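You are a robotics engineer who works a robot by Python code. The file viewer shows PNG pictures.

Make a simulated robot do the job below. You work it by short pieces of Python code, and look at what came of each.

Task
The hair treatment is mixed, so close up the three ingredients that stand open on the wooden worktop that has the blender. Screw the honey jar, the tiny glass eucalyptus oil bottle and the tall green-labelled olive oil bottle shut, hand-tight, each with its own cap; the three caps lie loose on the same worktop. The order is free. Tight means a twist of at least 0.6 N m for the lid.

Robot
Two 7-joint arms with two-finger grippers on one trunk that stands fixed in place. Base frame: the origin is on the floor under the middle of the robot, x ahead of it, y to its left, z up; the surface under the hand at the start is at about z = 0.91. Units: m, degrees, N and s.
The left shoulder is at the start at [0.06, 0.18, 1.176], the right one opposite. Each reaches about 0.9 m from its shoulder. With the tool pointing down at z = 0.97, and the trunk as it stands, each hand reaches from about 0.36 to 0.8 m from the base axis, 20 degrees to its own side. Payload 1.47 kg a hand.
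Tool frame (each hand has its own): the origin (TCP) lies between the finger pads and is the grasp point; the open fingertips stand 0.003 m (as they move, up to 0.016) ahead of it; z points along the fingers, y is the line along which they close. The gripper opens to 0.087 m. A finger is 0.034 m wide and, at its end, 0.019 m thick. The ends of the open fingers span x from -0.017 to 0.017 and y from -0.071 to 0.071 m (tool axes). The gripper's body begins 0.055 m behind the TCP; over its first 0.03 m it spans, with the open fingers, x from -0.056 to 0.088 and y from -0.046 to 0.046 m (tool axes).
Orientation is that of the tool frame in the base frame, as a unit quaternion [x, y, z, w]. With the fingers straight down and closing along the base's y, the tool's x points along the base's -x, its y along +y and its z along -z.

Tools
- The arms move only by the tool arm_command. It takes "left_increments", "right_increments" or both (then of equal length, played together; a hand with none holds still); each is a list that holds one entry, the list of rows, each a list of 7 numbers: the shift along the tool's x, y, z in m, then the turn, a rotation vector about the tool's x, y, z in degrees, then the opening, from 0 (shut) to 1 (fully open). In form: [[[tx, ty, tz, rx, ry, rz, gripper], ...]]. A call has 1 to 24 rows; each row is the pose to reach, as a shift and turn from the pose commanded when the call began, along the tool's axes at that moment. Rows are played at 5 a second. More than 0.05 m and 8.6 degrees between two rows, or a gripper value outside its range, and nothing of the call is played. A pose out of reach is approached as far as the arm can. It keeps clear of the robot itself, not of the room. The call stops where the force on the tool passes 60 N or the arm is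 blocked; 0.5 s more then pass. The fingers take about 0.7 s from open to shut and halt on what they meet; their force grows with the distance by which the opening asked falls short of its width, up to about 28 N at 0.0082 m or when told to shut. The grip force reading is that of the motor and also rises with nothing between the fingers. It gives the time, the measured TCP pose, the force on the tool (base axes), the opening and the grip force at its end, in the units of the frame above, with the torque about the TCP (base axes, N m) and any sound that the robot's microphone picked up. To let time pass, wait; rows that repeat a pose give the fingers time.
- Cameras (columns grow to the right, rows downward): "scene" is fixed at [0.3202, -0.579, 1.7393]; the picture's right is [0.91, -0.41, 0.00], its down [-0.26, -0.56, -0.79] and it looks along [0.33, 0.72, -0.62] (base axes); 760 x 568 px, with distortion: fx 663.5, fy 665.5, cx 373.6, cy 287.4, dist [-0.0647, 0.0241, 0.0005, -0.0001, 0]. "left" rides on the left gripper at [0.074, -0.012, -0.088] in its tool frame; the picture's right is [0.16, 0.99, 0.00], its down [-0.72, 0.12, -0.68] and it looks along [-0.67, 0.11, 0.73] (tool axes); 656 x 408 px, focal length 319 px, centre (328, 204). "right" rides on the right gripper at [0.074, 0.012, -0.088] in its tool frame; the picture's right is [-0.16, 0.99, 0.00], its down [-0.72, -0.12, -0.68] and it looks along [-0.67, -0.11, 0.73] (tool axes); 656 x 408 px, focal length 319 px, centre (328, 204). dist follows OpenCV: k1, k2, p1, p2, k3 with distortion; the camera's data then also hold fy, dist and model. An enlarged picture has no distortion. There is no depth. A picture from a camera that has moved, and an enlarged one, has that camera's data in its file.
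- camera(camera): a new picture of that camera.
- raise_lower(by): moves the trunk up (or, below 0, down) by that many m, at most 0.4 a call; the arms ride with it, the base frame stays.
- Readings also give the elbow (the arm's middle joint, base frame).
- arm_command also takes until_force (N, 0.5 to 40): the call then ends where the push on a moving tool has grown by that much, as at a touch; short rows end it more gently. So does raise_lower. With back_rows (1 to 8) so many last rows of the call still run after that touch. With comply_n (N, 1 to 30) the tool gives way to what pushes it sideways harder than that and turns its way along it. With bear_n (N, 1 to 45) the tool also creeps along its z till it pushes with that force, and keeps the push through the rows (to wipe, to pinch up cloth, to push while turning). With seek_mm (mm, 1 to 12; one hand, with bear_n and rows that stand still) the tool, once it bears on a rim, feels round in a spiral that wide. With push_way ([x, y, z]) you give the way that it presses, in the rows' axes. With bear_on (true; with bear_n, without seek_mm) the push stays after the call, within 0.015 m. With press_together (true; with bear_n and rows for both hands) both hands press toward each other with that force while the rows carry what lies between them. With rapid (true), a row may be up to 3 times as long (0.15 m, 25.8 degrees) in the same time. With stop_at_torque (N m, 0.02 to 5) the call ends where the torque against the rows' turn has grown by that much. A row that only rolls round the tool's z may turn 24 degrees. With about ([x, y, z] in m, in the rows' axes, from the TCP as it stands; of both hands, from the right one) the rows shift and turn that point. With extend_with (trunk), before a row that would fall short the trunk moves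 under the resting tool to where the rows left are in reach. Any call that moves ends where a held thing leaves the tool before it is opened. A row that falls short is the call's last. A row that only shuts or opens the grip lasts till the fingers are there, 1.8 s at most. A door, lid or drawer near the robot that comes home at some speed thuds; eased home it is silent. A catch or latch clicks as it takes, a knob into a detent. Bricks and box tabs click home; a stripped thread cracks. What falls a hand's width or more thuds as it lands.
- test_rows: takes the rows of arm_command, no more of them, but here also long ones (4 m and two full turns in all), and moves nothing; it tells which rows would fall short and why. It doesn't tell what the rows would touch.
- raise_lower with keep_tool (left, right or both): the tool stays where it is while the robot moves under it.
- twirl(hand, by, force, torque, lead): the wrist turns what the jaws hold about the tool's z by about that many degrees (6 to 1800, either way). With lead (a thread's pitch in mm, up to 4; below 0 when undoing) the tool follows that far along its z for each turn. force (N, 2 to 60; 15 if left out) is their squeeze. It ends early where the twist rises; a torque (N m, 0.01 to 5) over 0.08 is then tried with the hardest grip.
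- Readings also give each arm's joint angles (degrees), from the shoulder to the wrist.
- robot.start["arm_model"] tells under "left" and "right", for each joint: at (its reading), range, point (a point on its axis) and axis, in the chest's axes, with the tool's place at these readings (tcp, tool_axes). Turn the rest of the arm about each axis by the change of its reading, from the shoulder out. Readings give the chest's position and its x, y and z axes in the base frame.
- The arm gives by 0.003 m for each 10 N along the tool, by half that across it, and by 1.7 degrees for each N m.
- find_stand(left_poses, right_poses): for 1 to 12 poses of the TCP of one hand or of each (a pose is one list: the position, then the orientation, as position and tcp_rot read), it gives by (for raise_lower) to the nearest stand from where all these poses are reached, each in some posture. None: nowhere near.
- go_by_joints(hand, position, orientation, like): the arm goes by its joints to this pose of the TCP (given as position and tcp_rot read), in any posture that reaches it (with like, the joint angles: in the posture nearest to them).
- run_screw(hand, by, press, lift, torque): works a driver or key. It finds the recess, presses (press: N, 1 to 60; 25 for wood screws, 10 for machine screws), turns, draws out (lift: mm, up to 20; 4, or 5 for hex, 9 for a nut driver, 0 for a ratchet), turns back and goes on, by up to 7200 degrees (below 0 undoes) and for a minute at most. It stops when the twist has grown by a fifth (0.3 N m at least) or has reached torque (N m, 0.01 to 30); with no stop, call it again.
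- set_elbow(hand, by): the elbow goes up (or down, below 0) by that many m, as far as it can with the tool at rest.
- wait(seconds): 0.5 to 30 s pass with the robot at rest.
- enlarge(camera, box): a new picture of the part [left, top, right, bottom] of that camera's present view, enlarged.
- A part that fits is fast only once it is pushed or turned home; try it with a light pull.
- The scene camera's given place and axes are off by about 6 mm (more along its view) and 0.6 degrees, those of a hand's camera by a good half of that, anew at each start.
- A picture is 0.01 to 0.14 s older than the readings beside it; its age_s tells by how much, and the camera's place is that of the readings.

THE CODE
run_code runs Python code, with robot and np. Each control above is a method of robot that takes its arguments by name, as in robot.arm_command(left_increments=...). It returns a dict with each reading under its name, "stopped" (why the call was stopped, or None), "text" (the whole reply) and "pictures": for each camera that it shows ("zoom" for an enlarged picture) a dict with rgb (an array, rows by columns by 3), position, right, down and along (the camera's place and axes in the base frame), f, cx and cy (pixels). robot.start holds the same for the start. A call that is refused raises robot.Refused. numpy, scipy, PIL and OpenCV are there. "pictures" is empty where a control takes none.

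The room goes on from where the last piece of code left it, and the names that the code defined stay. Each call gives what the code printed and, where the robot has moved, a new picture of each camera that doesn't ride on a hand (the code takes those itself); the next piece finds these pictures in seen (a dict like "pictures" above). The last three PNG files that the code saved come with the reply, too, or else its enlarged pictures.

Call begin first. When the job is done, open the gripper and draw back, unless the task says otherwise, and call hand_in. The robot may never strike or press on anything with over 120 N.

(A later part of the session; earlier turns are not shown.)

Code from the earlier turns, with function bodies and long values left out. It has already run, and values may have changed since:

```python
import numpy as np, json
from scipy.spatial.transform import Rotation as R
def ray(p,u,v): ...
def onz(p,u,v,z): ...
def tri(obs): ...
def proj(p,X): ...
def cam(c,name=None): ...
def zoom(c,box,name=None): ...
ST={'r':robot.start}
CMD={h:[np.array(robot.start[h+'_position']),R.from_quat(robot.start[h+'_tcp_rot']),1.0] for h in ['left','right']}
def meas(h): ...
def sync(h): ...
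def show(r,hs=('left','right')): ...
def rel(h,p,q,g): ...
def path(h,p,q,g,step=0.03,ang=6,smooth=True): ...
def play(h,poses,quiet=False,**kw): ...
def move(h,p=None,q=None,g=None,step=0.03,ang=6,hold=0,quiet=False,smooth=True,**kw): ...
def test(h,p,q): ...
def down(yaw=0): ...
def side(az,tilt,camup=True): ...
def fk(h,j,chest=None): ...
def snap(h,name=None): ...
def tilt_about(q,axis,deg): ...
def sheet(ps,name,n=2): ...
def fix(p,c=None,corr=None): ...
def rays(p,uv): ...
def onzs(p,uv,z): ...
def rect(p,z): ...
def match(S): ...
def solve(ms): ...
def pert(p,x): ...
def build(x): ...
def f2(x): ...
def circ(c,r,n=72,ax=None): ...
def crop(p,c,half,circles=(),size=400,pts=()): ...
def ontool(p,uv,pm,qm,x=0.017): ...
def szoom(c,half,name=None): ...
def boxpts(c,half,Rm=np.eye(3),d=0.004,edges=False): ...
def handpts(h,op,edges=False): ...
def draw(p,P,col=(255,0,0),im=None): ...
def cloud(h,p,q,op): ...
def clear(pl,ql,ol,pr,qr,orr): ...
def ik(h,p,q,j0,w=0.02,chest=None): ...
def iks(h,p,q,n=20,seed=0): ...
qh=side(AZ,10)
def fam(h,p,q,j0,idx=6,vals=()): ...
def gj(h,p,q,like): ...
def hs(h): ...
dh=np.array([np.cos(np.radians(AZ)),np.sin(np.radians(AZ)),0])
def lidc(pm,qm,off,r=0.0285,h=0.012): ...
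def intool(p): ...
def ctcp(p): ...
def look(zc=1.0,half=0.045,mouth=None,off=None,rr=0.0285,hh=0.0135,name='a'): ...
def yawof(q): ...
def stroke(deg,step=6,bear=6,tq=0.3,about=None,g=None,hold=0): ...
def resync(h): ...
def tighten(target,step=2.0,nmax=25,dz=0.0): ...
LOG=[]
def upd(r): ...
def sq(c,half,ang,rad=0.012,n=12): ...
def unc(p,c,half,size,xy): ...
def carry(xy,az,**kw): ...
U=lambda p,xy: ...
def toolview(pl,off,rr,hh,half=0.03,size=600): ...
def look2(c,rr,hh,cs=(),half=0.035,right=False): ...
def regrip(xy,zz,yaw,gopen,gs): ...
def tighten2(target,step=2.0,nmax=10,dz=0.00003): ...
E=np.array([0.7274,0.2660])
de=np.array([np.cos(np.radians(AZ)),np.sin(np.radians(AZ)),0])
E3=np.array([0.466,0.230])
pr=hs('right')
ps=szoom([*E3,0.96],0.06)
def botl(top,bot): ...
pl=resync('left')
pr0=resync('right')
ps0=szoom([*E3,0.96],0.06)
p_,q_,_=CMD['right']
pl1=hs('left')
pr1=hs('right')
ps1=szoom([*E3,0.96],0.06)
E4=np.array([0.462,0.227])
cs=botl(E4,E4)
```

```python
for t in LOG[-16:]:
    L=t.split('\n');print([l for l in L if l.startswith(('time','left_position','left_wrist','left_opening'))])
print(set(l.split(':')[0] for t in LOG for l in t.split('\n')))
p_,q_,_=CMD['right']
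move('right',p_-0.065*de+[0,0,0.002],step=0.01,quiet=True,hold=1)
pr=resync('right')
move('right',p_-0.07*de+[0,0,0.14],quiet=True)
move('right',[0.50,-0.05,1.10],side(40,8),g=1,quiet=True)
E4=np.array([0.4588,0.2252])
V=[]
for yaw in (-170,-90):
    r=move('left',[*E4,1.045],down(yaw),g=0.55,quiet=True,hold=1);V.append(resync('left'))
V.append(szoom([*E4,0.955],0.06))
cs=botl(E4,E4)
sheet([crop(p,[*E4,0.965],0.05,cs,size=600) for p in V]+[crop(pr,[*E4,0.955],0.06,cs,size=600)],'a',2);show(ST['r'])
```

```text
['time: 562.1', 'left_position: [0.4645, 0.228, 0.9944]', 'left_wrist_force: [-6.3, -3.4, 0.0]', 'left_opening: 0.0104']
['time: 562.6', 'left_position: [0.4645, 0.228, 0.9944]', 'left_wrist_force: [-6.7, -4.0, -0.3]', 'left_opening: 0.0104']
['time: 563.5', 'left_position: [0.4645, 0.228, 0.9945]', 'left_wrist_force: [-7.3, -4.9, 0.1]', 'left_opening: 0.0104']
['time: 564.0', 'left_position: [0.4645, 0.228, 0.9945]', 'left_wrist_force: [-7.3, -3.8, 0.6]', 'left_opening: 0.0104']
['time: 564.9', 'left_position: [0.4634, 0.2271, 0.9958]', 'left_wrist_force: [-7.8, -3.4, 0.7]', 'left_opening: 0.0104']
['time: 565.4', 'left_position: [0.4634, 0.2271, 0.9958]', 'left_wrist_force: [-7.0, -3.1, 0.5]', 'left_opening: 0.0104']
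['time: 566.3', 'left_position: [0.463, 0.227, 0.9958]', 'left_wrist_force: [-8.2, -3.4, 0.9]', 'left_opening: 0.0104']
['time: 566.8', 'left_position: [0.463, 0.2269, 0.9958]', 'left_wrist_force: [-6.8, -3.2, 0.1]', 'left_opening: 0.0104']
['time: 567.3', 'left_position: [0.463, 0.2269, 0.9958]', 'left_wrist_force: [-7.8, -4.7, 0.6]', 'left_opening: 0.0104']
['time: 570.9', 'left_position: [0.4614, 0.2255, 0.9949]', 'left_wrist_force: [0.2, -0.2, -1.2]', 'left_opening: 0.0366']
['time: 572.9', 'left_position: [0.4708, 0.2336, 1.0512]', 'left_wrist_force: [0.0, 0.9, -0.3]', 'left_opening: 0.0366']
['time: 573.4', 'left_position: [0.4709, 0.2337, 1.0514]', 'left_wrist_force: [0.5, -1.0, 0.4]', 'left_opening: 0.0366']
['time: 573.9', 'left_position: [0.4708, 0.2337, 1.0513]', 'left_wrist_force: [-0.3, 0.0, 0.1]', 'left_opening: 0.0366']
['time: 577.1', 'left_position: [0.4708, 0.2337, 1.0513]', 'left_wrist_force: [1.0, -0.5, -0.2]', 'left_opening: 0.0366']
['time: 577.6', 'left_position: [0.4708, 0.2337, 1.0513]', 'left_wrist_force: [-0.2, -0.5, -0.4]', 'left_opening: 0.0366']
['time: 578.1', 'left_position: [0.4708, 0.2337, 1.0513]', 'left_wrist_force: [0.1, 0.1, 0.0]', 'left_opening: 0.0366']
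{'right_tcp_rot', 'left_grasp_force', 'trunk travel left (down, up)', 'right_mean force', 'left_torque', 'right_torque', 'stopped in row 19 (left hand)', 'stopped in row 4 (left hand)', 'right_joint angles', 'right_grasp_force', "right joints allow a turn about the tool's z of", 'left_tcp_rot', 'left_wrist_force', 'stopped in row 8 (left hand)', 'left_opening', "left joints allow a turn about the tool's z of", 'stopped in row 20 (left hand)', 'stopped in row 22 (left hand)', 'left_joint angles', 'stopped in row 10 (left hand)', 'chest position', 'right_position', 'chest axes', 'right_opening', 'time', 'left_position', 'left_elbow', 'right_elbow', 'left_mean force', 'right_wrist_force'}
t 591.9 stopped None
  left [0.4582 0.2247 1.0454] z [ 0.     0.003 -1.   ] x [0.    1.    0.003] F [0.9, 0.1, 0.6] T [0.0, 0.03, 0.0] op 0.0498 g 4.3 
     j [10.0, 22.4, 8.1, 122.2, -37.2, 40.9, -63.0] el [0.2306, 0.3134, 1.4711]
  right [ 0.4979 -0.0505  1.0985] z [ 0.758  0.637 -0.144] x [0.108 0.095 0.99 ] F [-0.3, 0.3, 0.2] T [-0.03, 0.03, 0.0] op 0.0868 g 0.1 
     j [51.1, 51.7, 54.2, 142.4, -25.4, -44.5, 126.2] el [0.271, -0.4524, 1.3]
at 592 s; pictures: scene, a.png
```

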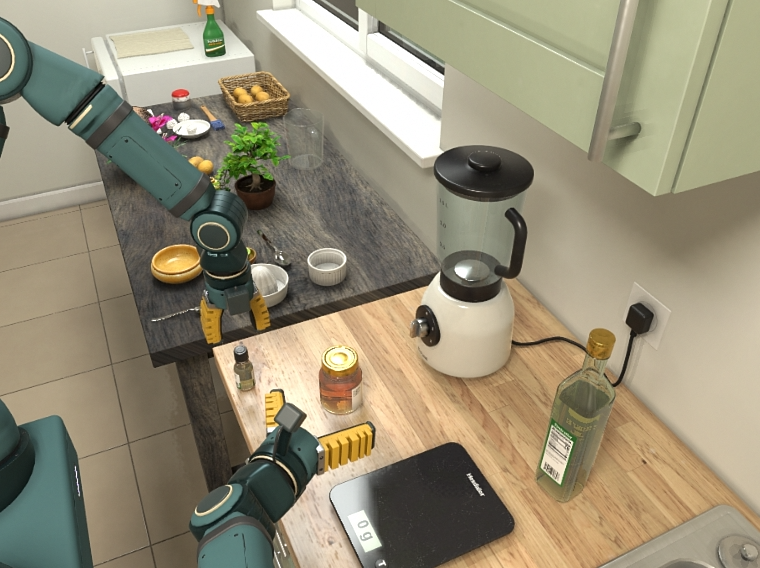

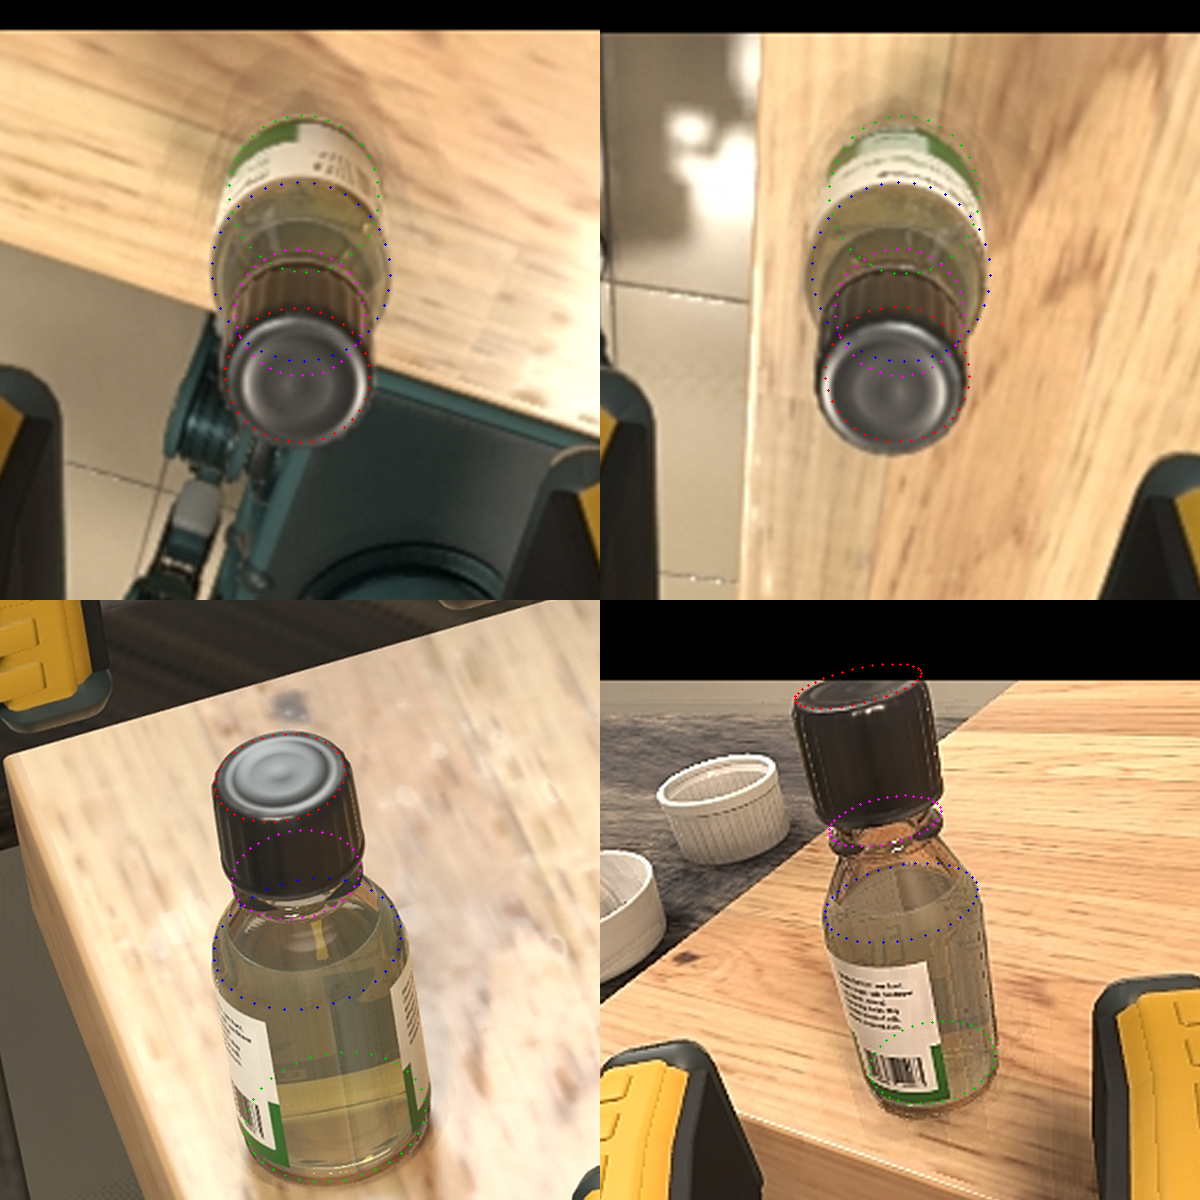

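```python
E4=np.array([0.4581,0.2246]);tgt=np.array([*E4,0.956])
move('left',[*E4,1.03],down(-113),quiet=True)
r=move('left',tgt,down(-113),step=0.008,until_force=3,hold=1)
assert not r['stopped']
r=play('left',[(tgt,down(-113),g) for g in (0.48,0.43,0.39,0.35,0.31,0.27,0.2,0.2,0.2)])
r=move('left',tgt+[0,0,0.0065],step=0.0015,hold=2);ze=CMD['left'][0][2]
for xy in ((0.52,0.245),(0.62,0.26),E):
    r=move('left',[*xy,ze],down(-90),step=0.008,ang=3,hold=1)
    assert not r['stopped'] and 0.02<r['left_opening']<0.03
r=move('left',[*E,0.950],step=0.0008,until_force=2.5)
szoom([*E,0.96],0.07,'a');
```

```text
t 597.0 stopped None
  left [0.4587 0.2235 0.9561] z [-0.001  0.004 -1.   ] x [0.386 0.923 0.004] F [-0.4, 0.5, -0.5] T [-0.03, -0.01, 0.01] op 0.0498 g 4.3 
     j [11.7, 34.1, 5.1, 122.7, -50.5, 30.3, -74.6] el [0.2905, 0.3196, 1.4269]
t 599.2 stopped None
  left [0.4582 0.2237 0.9571] z [ 0.002  0.004 -1.   ] x [0.395 0.919 0.004] F [0.1, -0.4, 1.8] T [-0.04, 0.0, 0.0] op 0.0242 g 19.8 
     j [11.8, 34.0, 5.3, 122.8, -50.5, 30.5, -75.0] el [0.2898, 0.3185, 1.4269]
t 601.1 stopped None
  left [0.4587 0.2241 0.9619] z [ 0.002  0.004 -1.   ] x [0.395 0.919 0.004] F [-0.2, 0.2, -1.5] T [0.0, -0.01, 0.0] op 0.0237 g 18.7 
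     j [12.0, 33.2, 5.8, 122.8, -49.8, 31.1, -75.7] el [0.2848, 0.3183, 1.4322]
t 604.0 stopped None
  left [0.5203 0.2454 0.9619] z [-0.003 -0.    -1.   ] x [-0.003  1.     0.   ] F [0.9, 0.0, -0.6] T [-0.01, -0.04, -0.02] op 0.0231 g 19.0 
     j [12.2, 38.1, 4.5, 109.5, -40.0, 36.5, -65.1] el [0.3101, 0.3201, 1.4065]
t 607.2 stopped None
  left [0.6198 0.2604 0.9621] z [-0.003 -0.    -1.   ] x [-0.003  1.     0.   ] F [0.1, 0.3, -0.4] T [-0.01, 0.0, 0.03] op 0.0231 g 18.2 
     j [13.8, 49.1, 8.2, 85.0, -35.4, 49.0, -74.2] el [0.3531, 0.3137, 1.35]
t 610.7 stopped None
  left [0.7267 0.2672 0.9619] z [-0.003 -0.    -1.   ] x [-0.003  1.     0.   ] F [-0.6, 0.4, -0.8] T [0.04, 0.01, 0.0] op 0.0231 g 18.9 
     j [11.6, 67.7, 10.5, 45.9, -32.2, 67.6, -84.8] el [0.403, 0.2758, 1.2531]
  !! stopped in row 11 (left hand): the force on the tool changed by as much as was asked; the commanded pose now lies on the row's line, as far along as the tool got err 0.007 0.2
t 613.3 stopped stopped in row 11 (left hand): the force on the tool changed by as much as was asked; the commanded pose now lies on the row's line, as far along as the tool got
  left [0.7268 0.2671 0.9569] z [ 0.  0. -1.] x [-0.003  1.     0.   ] F [-0.3, -0.4, 0.1] T [0.0, 0.0, -0.01] op 0.0234 g 18.8 
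     j [11.7, 68.1, 10.4, 45.7, -32.2, 67.2, -84.9] el [0.4051, 0.2723, 1.2506]
at 613 s; pictures: scene, a.png
```

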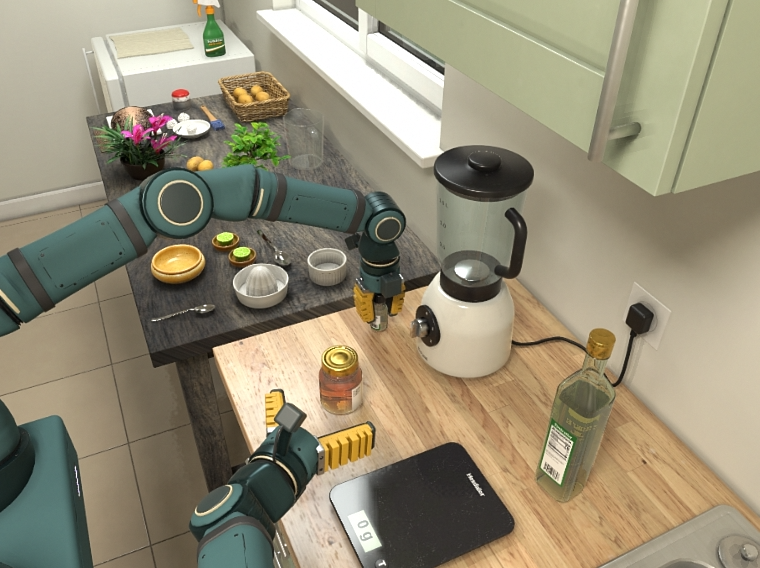

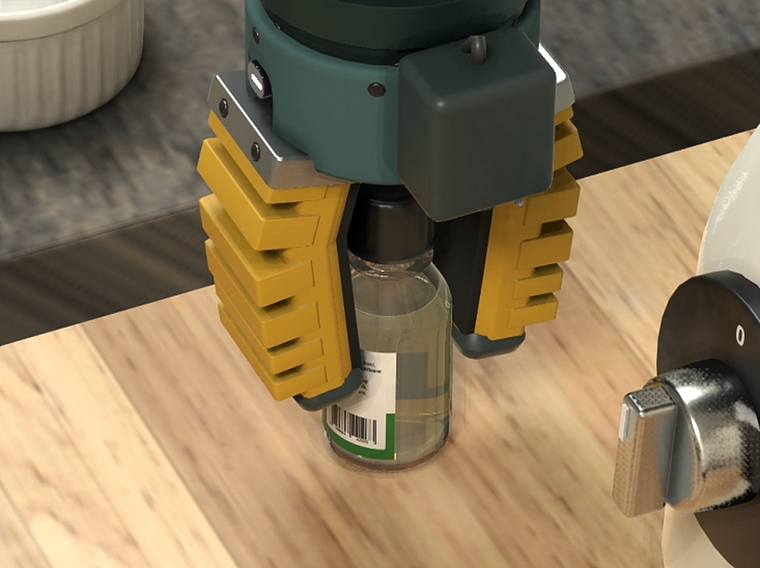

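```python
p_,q_,_=CMD['left']
play('left',[(p_,q_,g) for g in (0.25,0.29,0.33,0.37,0.42,0.48,0.55,0.55)],quiet=True)
move('left',[p_[0],p_[1],1.05],step=0.012,quiet=True,hold=1);resync('left')
H5=np.array([0.5925,0.1250])
move('left',[0.62,0.22,1.08],down(-90),g=0.72,quiet=True)
V=[]
for yaw in (-170,-90):
    r=move('left',[*H5,1.07],down(yaw),quiet=True,hold=1);V.append(resync('left'))
move('right',np.array([*H5,1.03])-0.085*dh,qh,quiet=True);resync('right')
r=move('right',np.array([*H5,0.975])-0.06*dh,qh,step=0.015,hold=1);V.append(resync('right'))
cs=[circ([*H5,1.008],0.028),circ([*H5,1.0075],0.0232),circ([*H5,0.914],0.035)]
sheet([crop(p,[*H5,0.995],0.05,cs,size=600) for p in V],'a',3)
```

```text
t 632.6 stopped None
  right [0.5551 0.0786 0.9757] z [ 0.635  0.753 -0.173] x [0.113 0.13  0.985] F [-0.7, 0.1, 0.4] T [-0.03, 0.01, 0.04] op 0.0868 g 0.0 
     j [32.1, 76.8, 43.1, 118.4, -32.4, -38.8, 121.6] el [0.3784, -0.3619, 1.168]
at 633 s; pictures: scene, a.png
```

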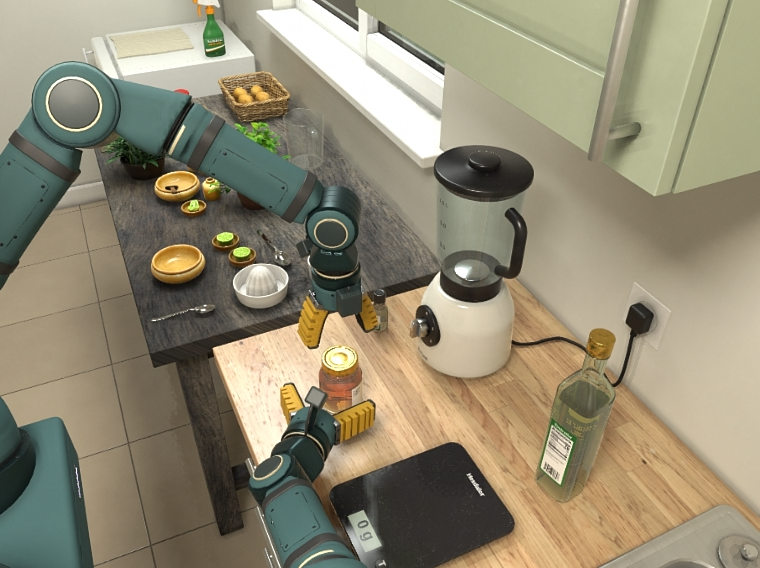

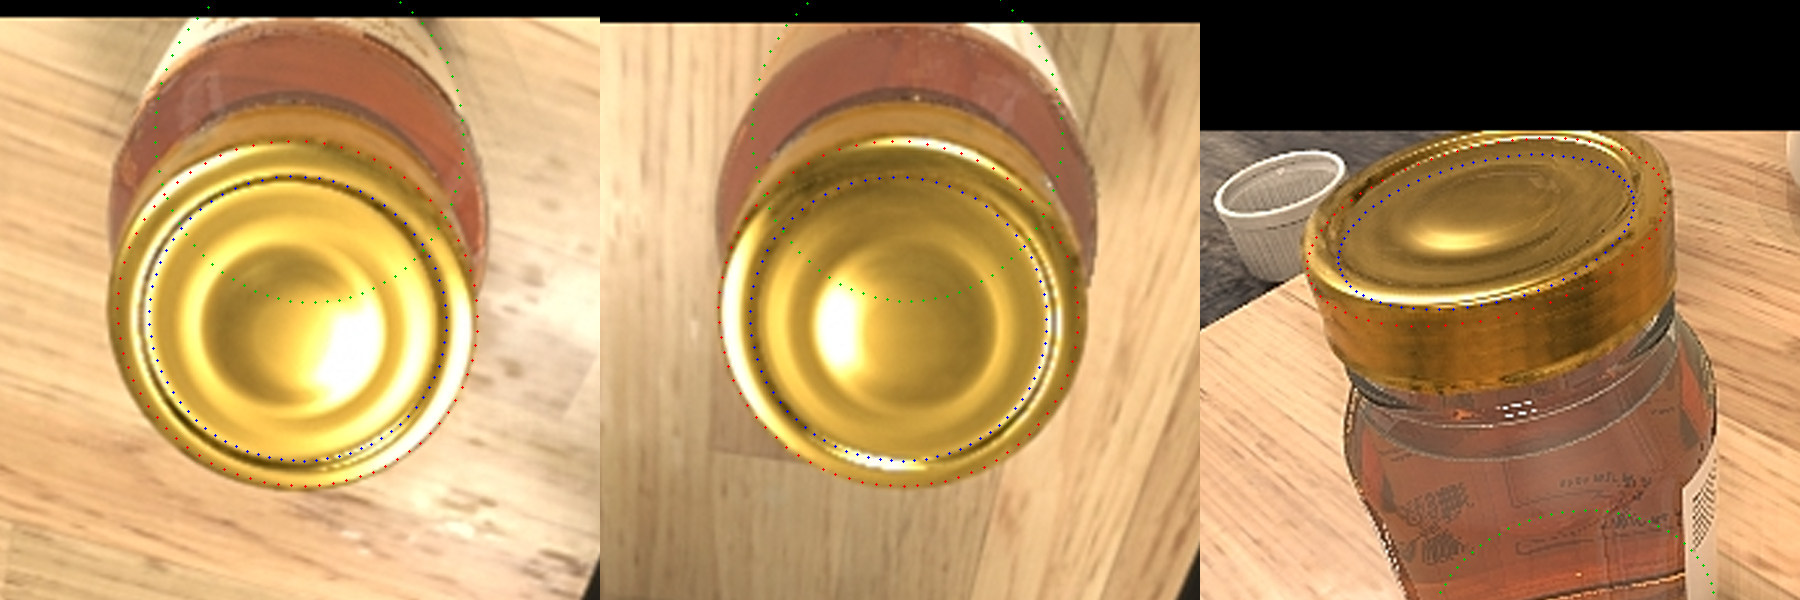

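```python
H5=np.array([0.5930,0.1257])
r=move('right',np.array([*H5,0.96])-0.06*dh,qh,step=0.006,until_force=5,quiet=True)
tg=np.array([*H5,0.96])-0.008*dh
r=move('right',tg,qh,step=0.008,until_force=5,quiet=True)
assert not r['stopped']
r=play('right',[(tg,qh,g) for g in (0.92,0.85,0.80,0.76,0.72,0.68,0.62,0.5,0.5,0.5)])
tgt=np.array([*H5,1.0105])
move('left',[*H5,1.04],down(-88),g=0.70,quiet=True,hold=1);resync('left')
r=move('left',tgt,down(-88),step=0.006,hold=1,until_force=5,quiet=True)
assert not r['stopped']
play('left',[(tgt,down(-88),g) for g in (0.62,0.55,0.4,0.4,0.4)])
for k in range(6):
    r=move('left',CMD['left'][0]-[0,0,0.0015],hold=2,quiet=True) if False else upd(robot.arm_command(left_increments=[[[0,0,0.0015,0,0,0,0.4]]*3]))
    CMD['left'][0]=CMD['left'][0]-[0,0,0.0015];print(r['left_position'],r['left_wrist_force'],r['right_wrist_force'],r['left_opening'])
    if r['left_wrist_force'][2]>18: break
pr0=hs('right')
h_=tighten2(0.88,step=1.5,nmax=7,dz=0.0001)
pr1=hs('right');sheet([pr0,pr1],'a')
```

```text
t 639.9 stopped None
  right [0.5865 0.1182 0.9582] z [ 0.633  0.755 -0.17 ] x [0.103 0.135 0.985] F [-0.2, -0.4, -0.8] T [-0.01, -0.01, -0.01] op 0.0613 g 25.5 
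     j [26.8, 82.4, 43.7, 108.6, -32.1, -36.0, 121.1] el [0.3971, -0.3225, 1.1476]
t 645.2 stopped None
  left [0.593  0.1253 1.009 ] z [ 0.003 -0.003 -1.   ] x [-0.04   0.999 -0.003] F [-1.6, -1.0, -0.5] T [-0.02, -0.03, -0.01] op 0.0536 g 27.3 
     j [-1.2, 45.0, 7.5, 93.2, -33.6, 49.6, -57.4] el [0.3426, 0.2504, 1.3961]
[0.5932, 0.1253, 1.009] [-3.4, 1.8, 2.5] [1.1, -0.4, 0.4] 0.054
[0.593, 0.1253, 1.0087] [-2.6, 0.9, 6.5] [1.6, 0.0, 0.8] 0.0542
[0.5931, 0.1253, 1.0085] [-3.8, 1.5, 8.4] [2.4, -0.6, 0.2] 0.0548
[0.5934, 0.125, 1.0088] [-5.1, 1.9, 11.2] [2.8, -2.1, -0.1] 0.0554
[0.5934, 0.125, 1.0085] [-5.3, 2.3, 14.2] [3.0, 0.0, -0.1] 0.0562
[0.5916, 0.1258, 1.0077] [-2.7, 1.9, 16.9] [3.0, 0.2, -0.3] 0.0568
0 yaw -88.9 T 0.265 0.27 0.26 -0.26 -0.27 F [-4.8, 1.8, 16.8] op 0.0568 0.0611 
1 yaw -90.0 T 0.405 0.42 0.41 -0.41 -0.38 F [-3.7, 1.7, 16.2] op 0.0564 0.0615 
2 yaw -91.1 T 0.535 0.58 0.54 -0.51 -0.51 F [-2.5, 0.7, 14.3] op 0.0564 0.0618 
3 yaw -92.9 T 0.48 0.47 0.44 -0.5 -0.51 F [-3.0, 1.4, 15.6] op 0.0569 0.0618 
4 yaw -94.0 T 0.522 0.54 0.54 -0.5 -0.51 F [-2.6, 1.9, 12.7] op 0.0573 0.0618 
5 yaw -95.6 T 0.512 0.52 0.5 -0.52 -0.51 F [-2.8, 0.3, 12.1] op 0.0573 0.0618 
6 yaw -97.2 T 0.49 0.47 0.45 -0.53 -0.51 F [-3.3, 0.7, 10.9] op 0.0575 0.0618
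at 660 s; pictures: scene, a.png
```

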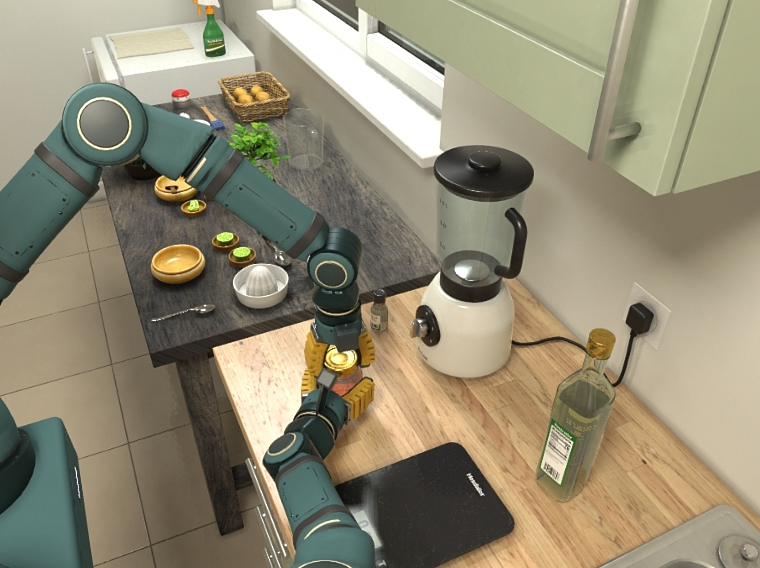

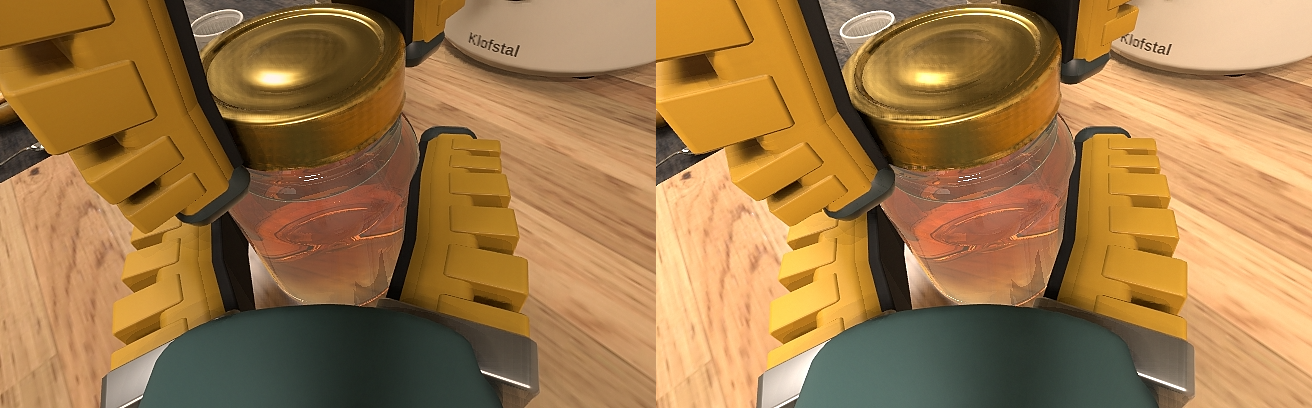

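```python
show(ST['r'])
ims=[crop(intool(p),[0.04,0,0.008],0.04,size=800) for p in (pr0,pr1)]
sheet(ims,'b',2)
p_,q_,_=CMD['left']
play('left',[(p_+[0,0,0.002],q_,0.4),(p_+[0,0,0.004],q_,0.4),(p_+[0,0,0.004],q_,0.4)]+[(p_+[0,0,0.006],q_,g) for g in (0.56,0.60,0.64,0.70,0.70)],quiet=True)
resync('left')
move('left',[*H5,1.035],down(-88),step=0.008,quiet=True,hold=1);pl=resync('left');pr=hs('right')
zoom('right',[170,0,450,220],'a');show(ST['r'])
```

```text
t 660.2 stopped None
  left [0.5935 0.1254 1.005 ] z [ 0.002 -0.009 -1.   ] x [ 0.128  0.992 -0.008] F [-3.0, -0.5, 12.1] T [0.0, 0.0, 0.45] op 0.0575 g 25.9 
     j [0.5, 45.6, 9.5, 93.2, -35.6, 49.6, -65.7] el [0.3444, 0.2544, 1.3906]
  right [0.5869 0.1182 0.9582] z [ 0.643  0.746 -0.174] x [0.11  0.136 0.985] F [2.2, 0.2, -0.2] T [0.0, 0.05, -0.52] op 0.0618 g 27.5 
     j [26.4, 82.4, 43.5, 108.6, -31.1, -37.0, 120.8] el [0.399, -0.3173, 1.1465]
t 665.1 stopped None
  left [0.593  0.126  1.0352] z [-0.     0.003 -1.   ] x [-0.037  0.999  0.003] F [0.2, 0.1, 0.0] T [0.0, 0.01, -0.01] op 0.0619 g 3.1 
     j [-1.7, 43.0, 8.2, 92.4, -32.7, 52.8, -58.2] el [0.3348, 0.2479, 1.407]
  right [0.5864 0.1185 0.9582] z [ 0.632  0.756 -0.172] x [0.104 0.137 0.985] F [-1.4, 0.2, 0.8] T [-0.01, -0.03, 0.0] op 0.0611 g 25.1 
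     j [26.7, 82.4, 43.7, 108.5, -32.2, -35.9, 121.2] el [0.3972, -0.3156, 1.1453]
at 665 s; pictures: scene, b.png, a.png
```

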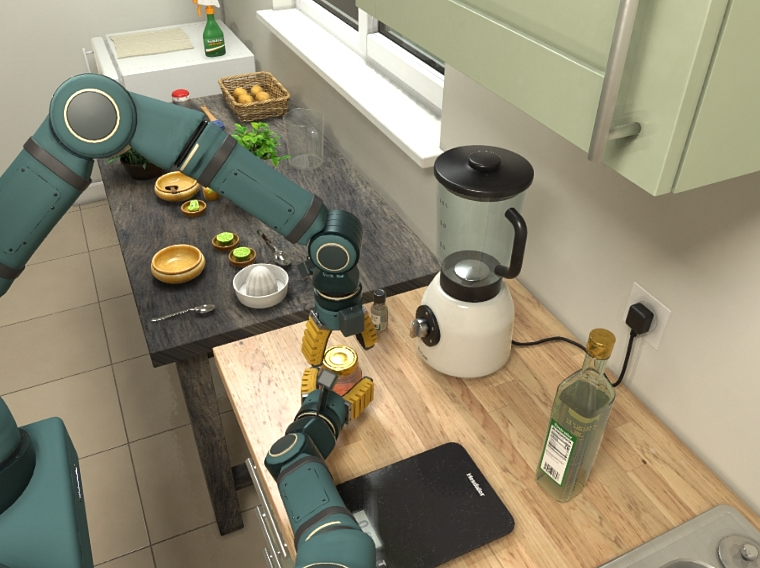

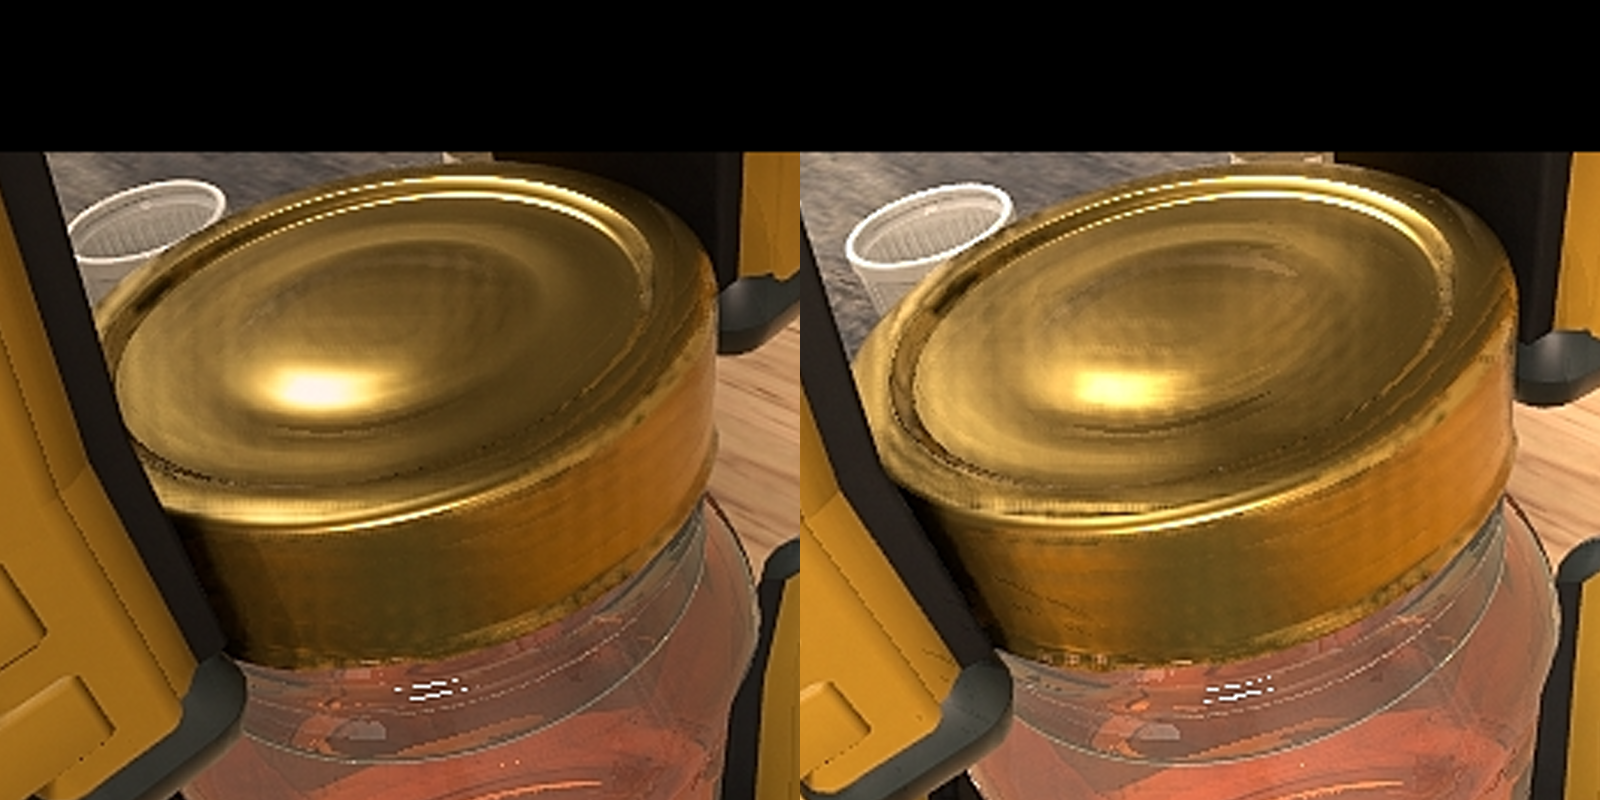

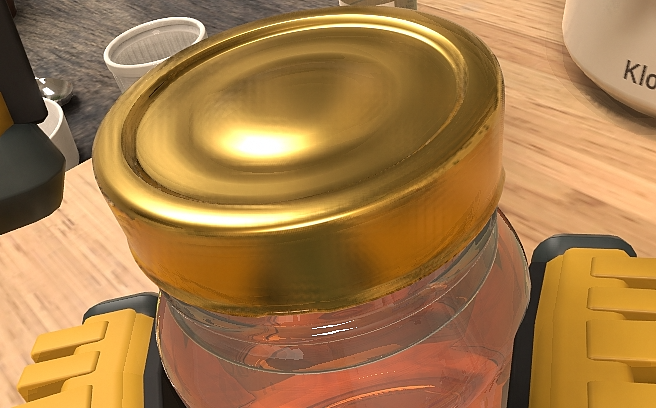

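```python
tgt=np.array([*H5,1.0115])
r=move('left',tgt,down(-88),step=0.006,hold=1,until_force=5,quiet=True)
assert not r['stopped']
play('left',[(tgt,down(-88),g) for g in (0.62,0.55,0.3,0.3,0.3)])
r=move('left',tgt-[0,0,0.002],step=0.001,hold=2,smooth=False)
pr0=hs('right')
h_=tighten2(0.82,step=1.5,nmax=9,dz=0.00003)
pr1=hs('right')
sheet([crop(intool(p),[0.025,0,0.008],0.055,size=800) for p in (pr0,pr1)],'b',2)
```

```text
t 668.4 stopped None
  left [0.5925 0.1263 1.0122] z [-0.     0.003 -1.   ] x [-0.034  0.999  0.003] F [-3.3, 0.0, 0.3] T [0.02, 0.07, -0.04] op 0.0521 g 27.0 
     j [-1.4, 45.0, 7.4, 92.9, -33.7, 50.2, -57.5] el [0.3413, 0.2485, 1.3988]
t 669.5 stopped None
  left [0.5924 0.1263 1.012 ] z [-0.001  0.001 -1.   ] x [-0.034  0.999  0.001] F [-2.7, 0.8, 4.8] T [0.02, 0.11, -0.04] op 0.0524 g 28.5 
     j [-1.4, 45.0, 7.4, 93.0, -33.7, 50.1, -57.5] el [0.3413, 0.2485, 1.3988]
0 yaw -88.9 T 0.213 0.22 0.24 -0.19 -0.2 F [-0.2, 1.1, 4.0] op 0.0528 0.0607 
1 yaw -89.8 T 0.45 0.43 0.43 -0.48 -0.46 F [-1.2, 0.5, 4.6] op 0.0528 0.0615 
2 yaw -91.3 T 0.535 0.5 0.53 -0.53 -0.58 F [-2.6, 1.7, 5.0] op 0.0528 0.0619 
3 yaw -92.9 T 0.532 0.52 0.56 -0.53 -0.52 F [-0.6, 0.4, 4.4] op 0.0528 0.0619 
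4 yaw -94.5 T 0.49 0.5 0.48 -0.47 -0.51 F [0.2, 2.8, 3.9] op 0.0528 0.0619 
5 yaw -96.0 T 0.445 0.51 0.43 -0.43 -0.41 F [1.0, 3.1, 4.3] op 0.0528 0.0617 
6 yaw -97.5 T 0.425 0.45 0.41 -0.4 -0.44 F [1.7, 2.7, 3.4] op 0.0528 0.061 
7 yaw -99.1 T 0.353 0.37 0.39 -0.34 -0.31 F [0.3, 4.0, 4.3] op 0.0528 0.0609 
8 yaw -100.7 T 0.342 0.33 0.38 -0.31 -0.35 F [0.9, 3.9, 3.9] op 0.0528 0.0609
at 683 s; pictures: scene, b.png
```

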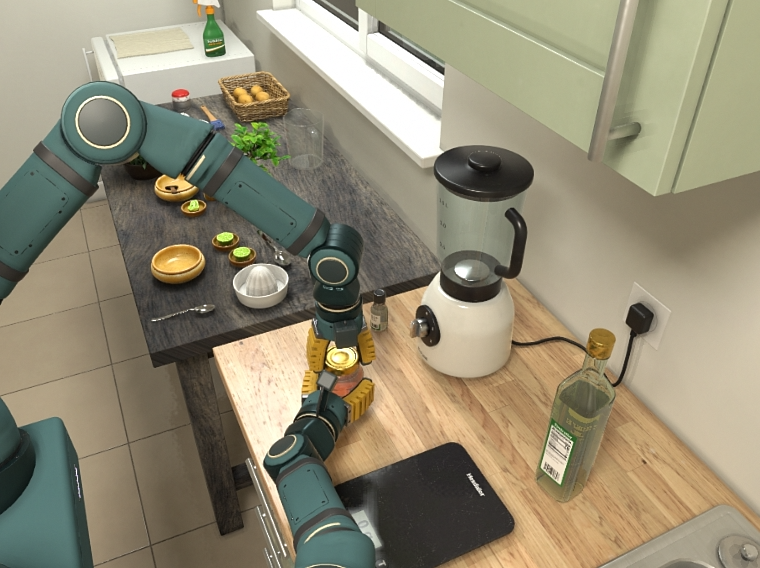

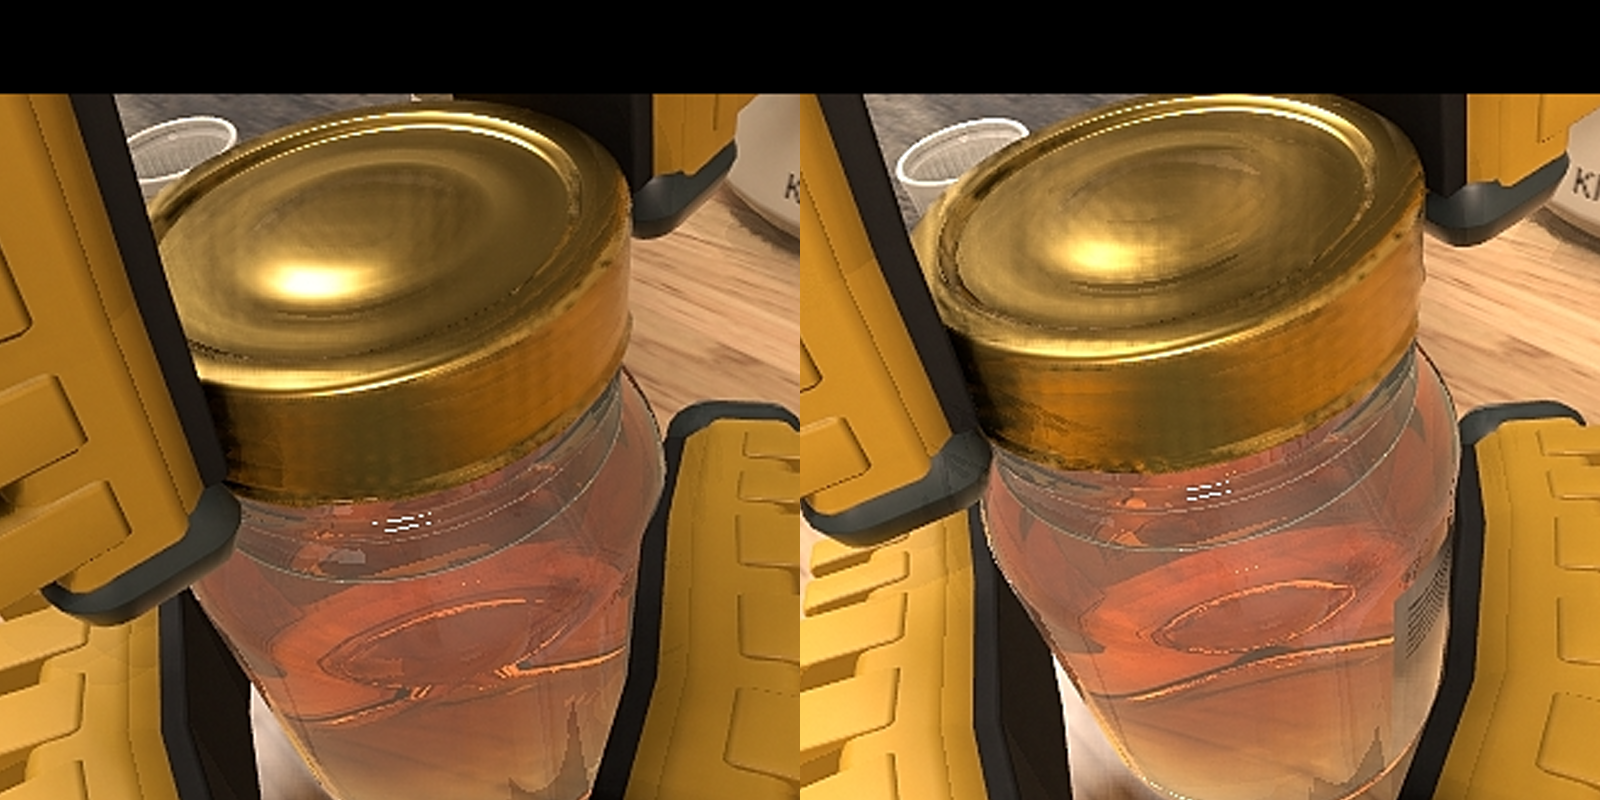

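```python
r=upd(robot.arm_command(right_increments=[[[0.0005*k/3,0,0.003*k/3,0,0,0,0.5] for k in (1,2,3,3,3)]]));show(r)
CMD['right'][0]=CMD['right'][0]+0.003*dh
h_=tighten2(0.76,step=1.5,nmax=7,dz=0.00003)
pr2=hs('right');ps=szoom([*H5,0.96],0.075);pl=hs('left')
cs=[circ([*H5,1.008],0.028),circ([*H5,0.914],0.035)]
sheet([crop(intool(pr2),[0.025,0,0.008],0.055,size=600),crop(ps,[*H5,0.965],0.075,cs,size=600),crop(pl,[*H5,0.965],0.075,cs,size=600)],'b',3)
```

```text
t 684.2 stopped None
  left [0.5953 0.1285 1.0122] z [ 0.006  0.005 -1.   ] x [0.189 0.982 0.006] F [3.7, 6.4, 4.1] T [-0.04, -0.03, 0.26] op 0.0528 g 28.6 
     j [0.6, 45.3, 10.0, 92.7, -36.3, 50.7, -68.9] el [0.3444, 0.2565, 1.3912]
  right [0.5869 0.1166 0.9589] z [ 0.64   0.749 -0.173] x [0.109 0.134 0.985] F [-4.3, -8.9, 0.4] T [0.12, 0.02, -0.29] op 0.0616 g 25.9 
     j [26.7, 82.4, 43.7, 108.7, -31.7, -36.5, 121.0] el [0.4013, -0.3178, 1.1449]
0 yaw -102.0 T 0.36 0.35 0.33 -0.38 -0.38 F [5.3, 6.7, 3.6] op 0.0528 0.0616 
1 yaw -103.4 T 0.392 0.38 0.4 -0.39 -0.4 F [5.8, 6.9, 4.1] op 0.0528 0.0616 
2 yaw -105.0 T 0.387 0.41 0.37 -0.37 -0.4 F [5.6, 7.1, 3.0] op 0.0528 0.0606 
3 yaw -106.6 T 0.372 0.33 0.4 -0.38 -0.38 F [6.0, 7.8, 3.9] op 0.0528 0.0583 
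4 yaw -107.7 T 0.377 0.39 0.4 -0.36 -0.36 F [6.5, 7.7, 4.1] op 0.0528 0.058 
5 yaw -109.6 T 0.378 0.37 0.4 -0.39 -0.35 F [6.2, 6.1, 4.1] op 0.0528 0.0575 
6 yaw -110.8 T 0.542 0.59 0.55 -0.53 -0.5 F [5.4, 7.6, 2.9] op 0.0528 0.0575
at 696 s; pictures: scene, b.png
```

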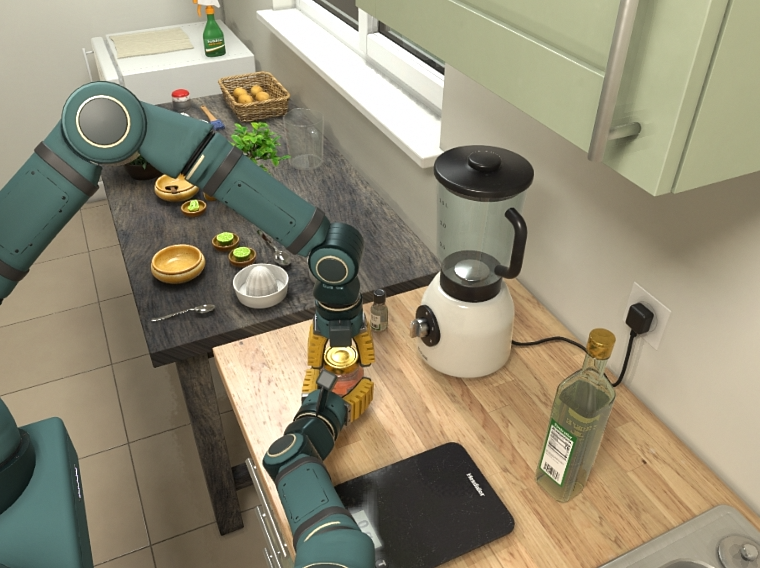

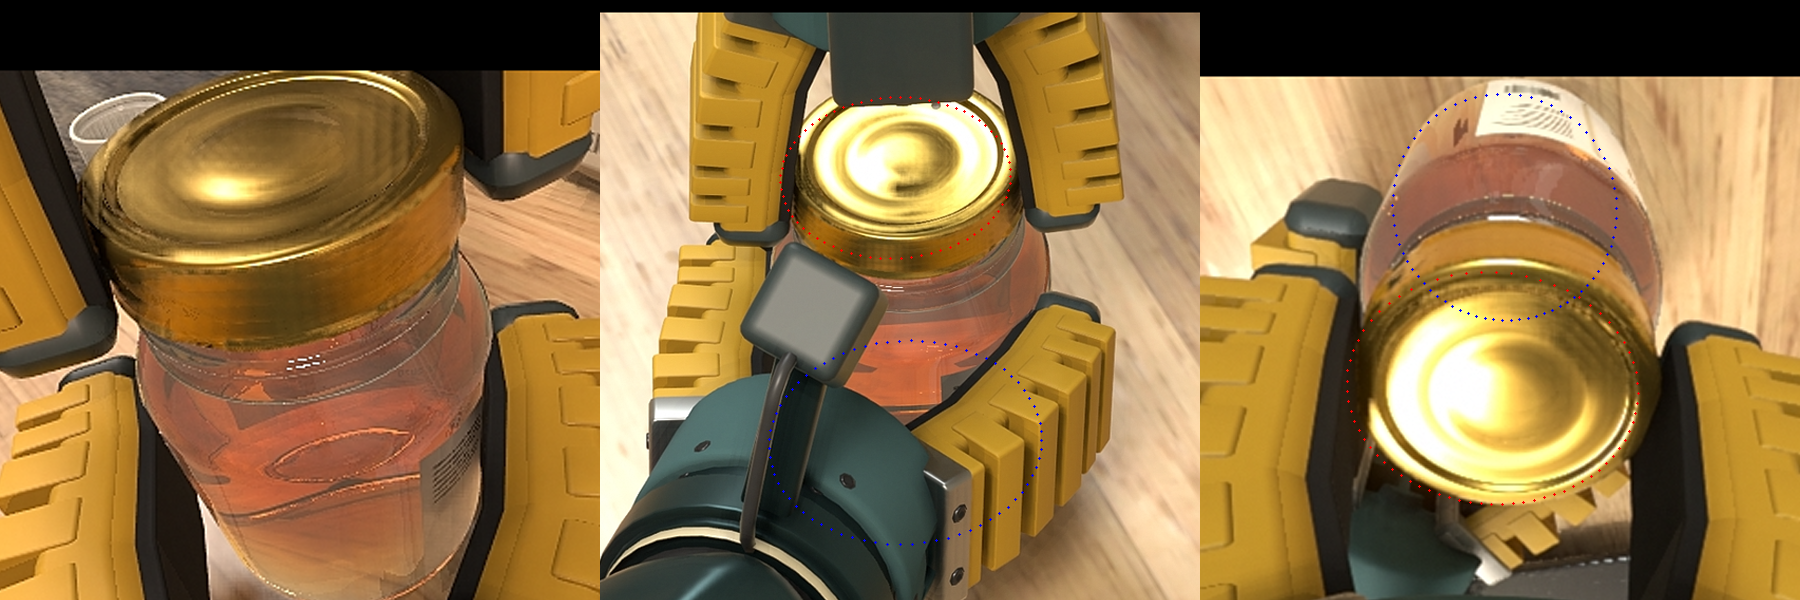

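```python
last=0.54
for k in range(4):
    t=tighten2(9,step=1.5,nmax=1,dz=0.00003)[0]
    if t>=0.8 or t<last-0.06 or ST['r']['right_opening']<0.054: break
    last=t
pr2=hs('right');ps=szoom([*H5,0.96],0.075);pl=hs('left')
sheet([crop(intool(pr2),[0.025,0,0.008],0.055,size=600),crop(ps,[*H5,0.965],0.075,cs,size=600),crop(pl,[*H5,0.965],0.075,cs,size=600)],'b',3)
```

```text
0 yaw -111.8 T 0.62 0.66 0.62 -0.6 -0.6 F [6.3, 7.4, 3.3] op 0.0528 0.0572 
0 yaw -113.3 T 0.625 0.65 0.63 -0.63 -0.59 F [6.7, 8.6, 3.1] op 0.0528 0.0572 
0 yaw -115.0 T 0.695 0.7 0.72 -0.71 -0.65 F [7.8, 7.7, 5.1] op 0.0531 0.0572 
0 yaw -116.2 T 0.702 0.7 0.71 -0.71 -0.69 F [6.9, 6.3, 4.3] op 0.0531 0.0572
at 702 s; pictures: scene, b.png
```

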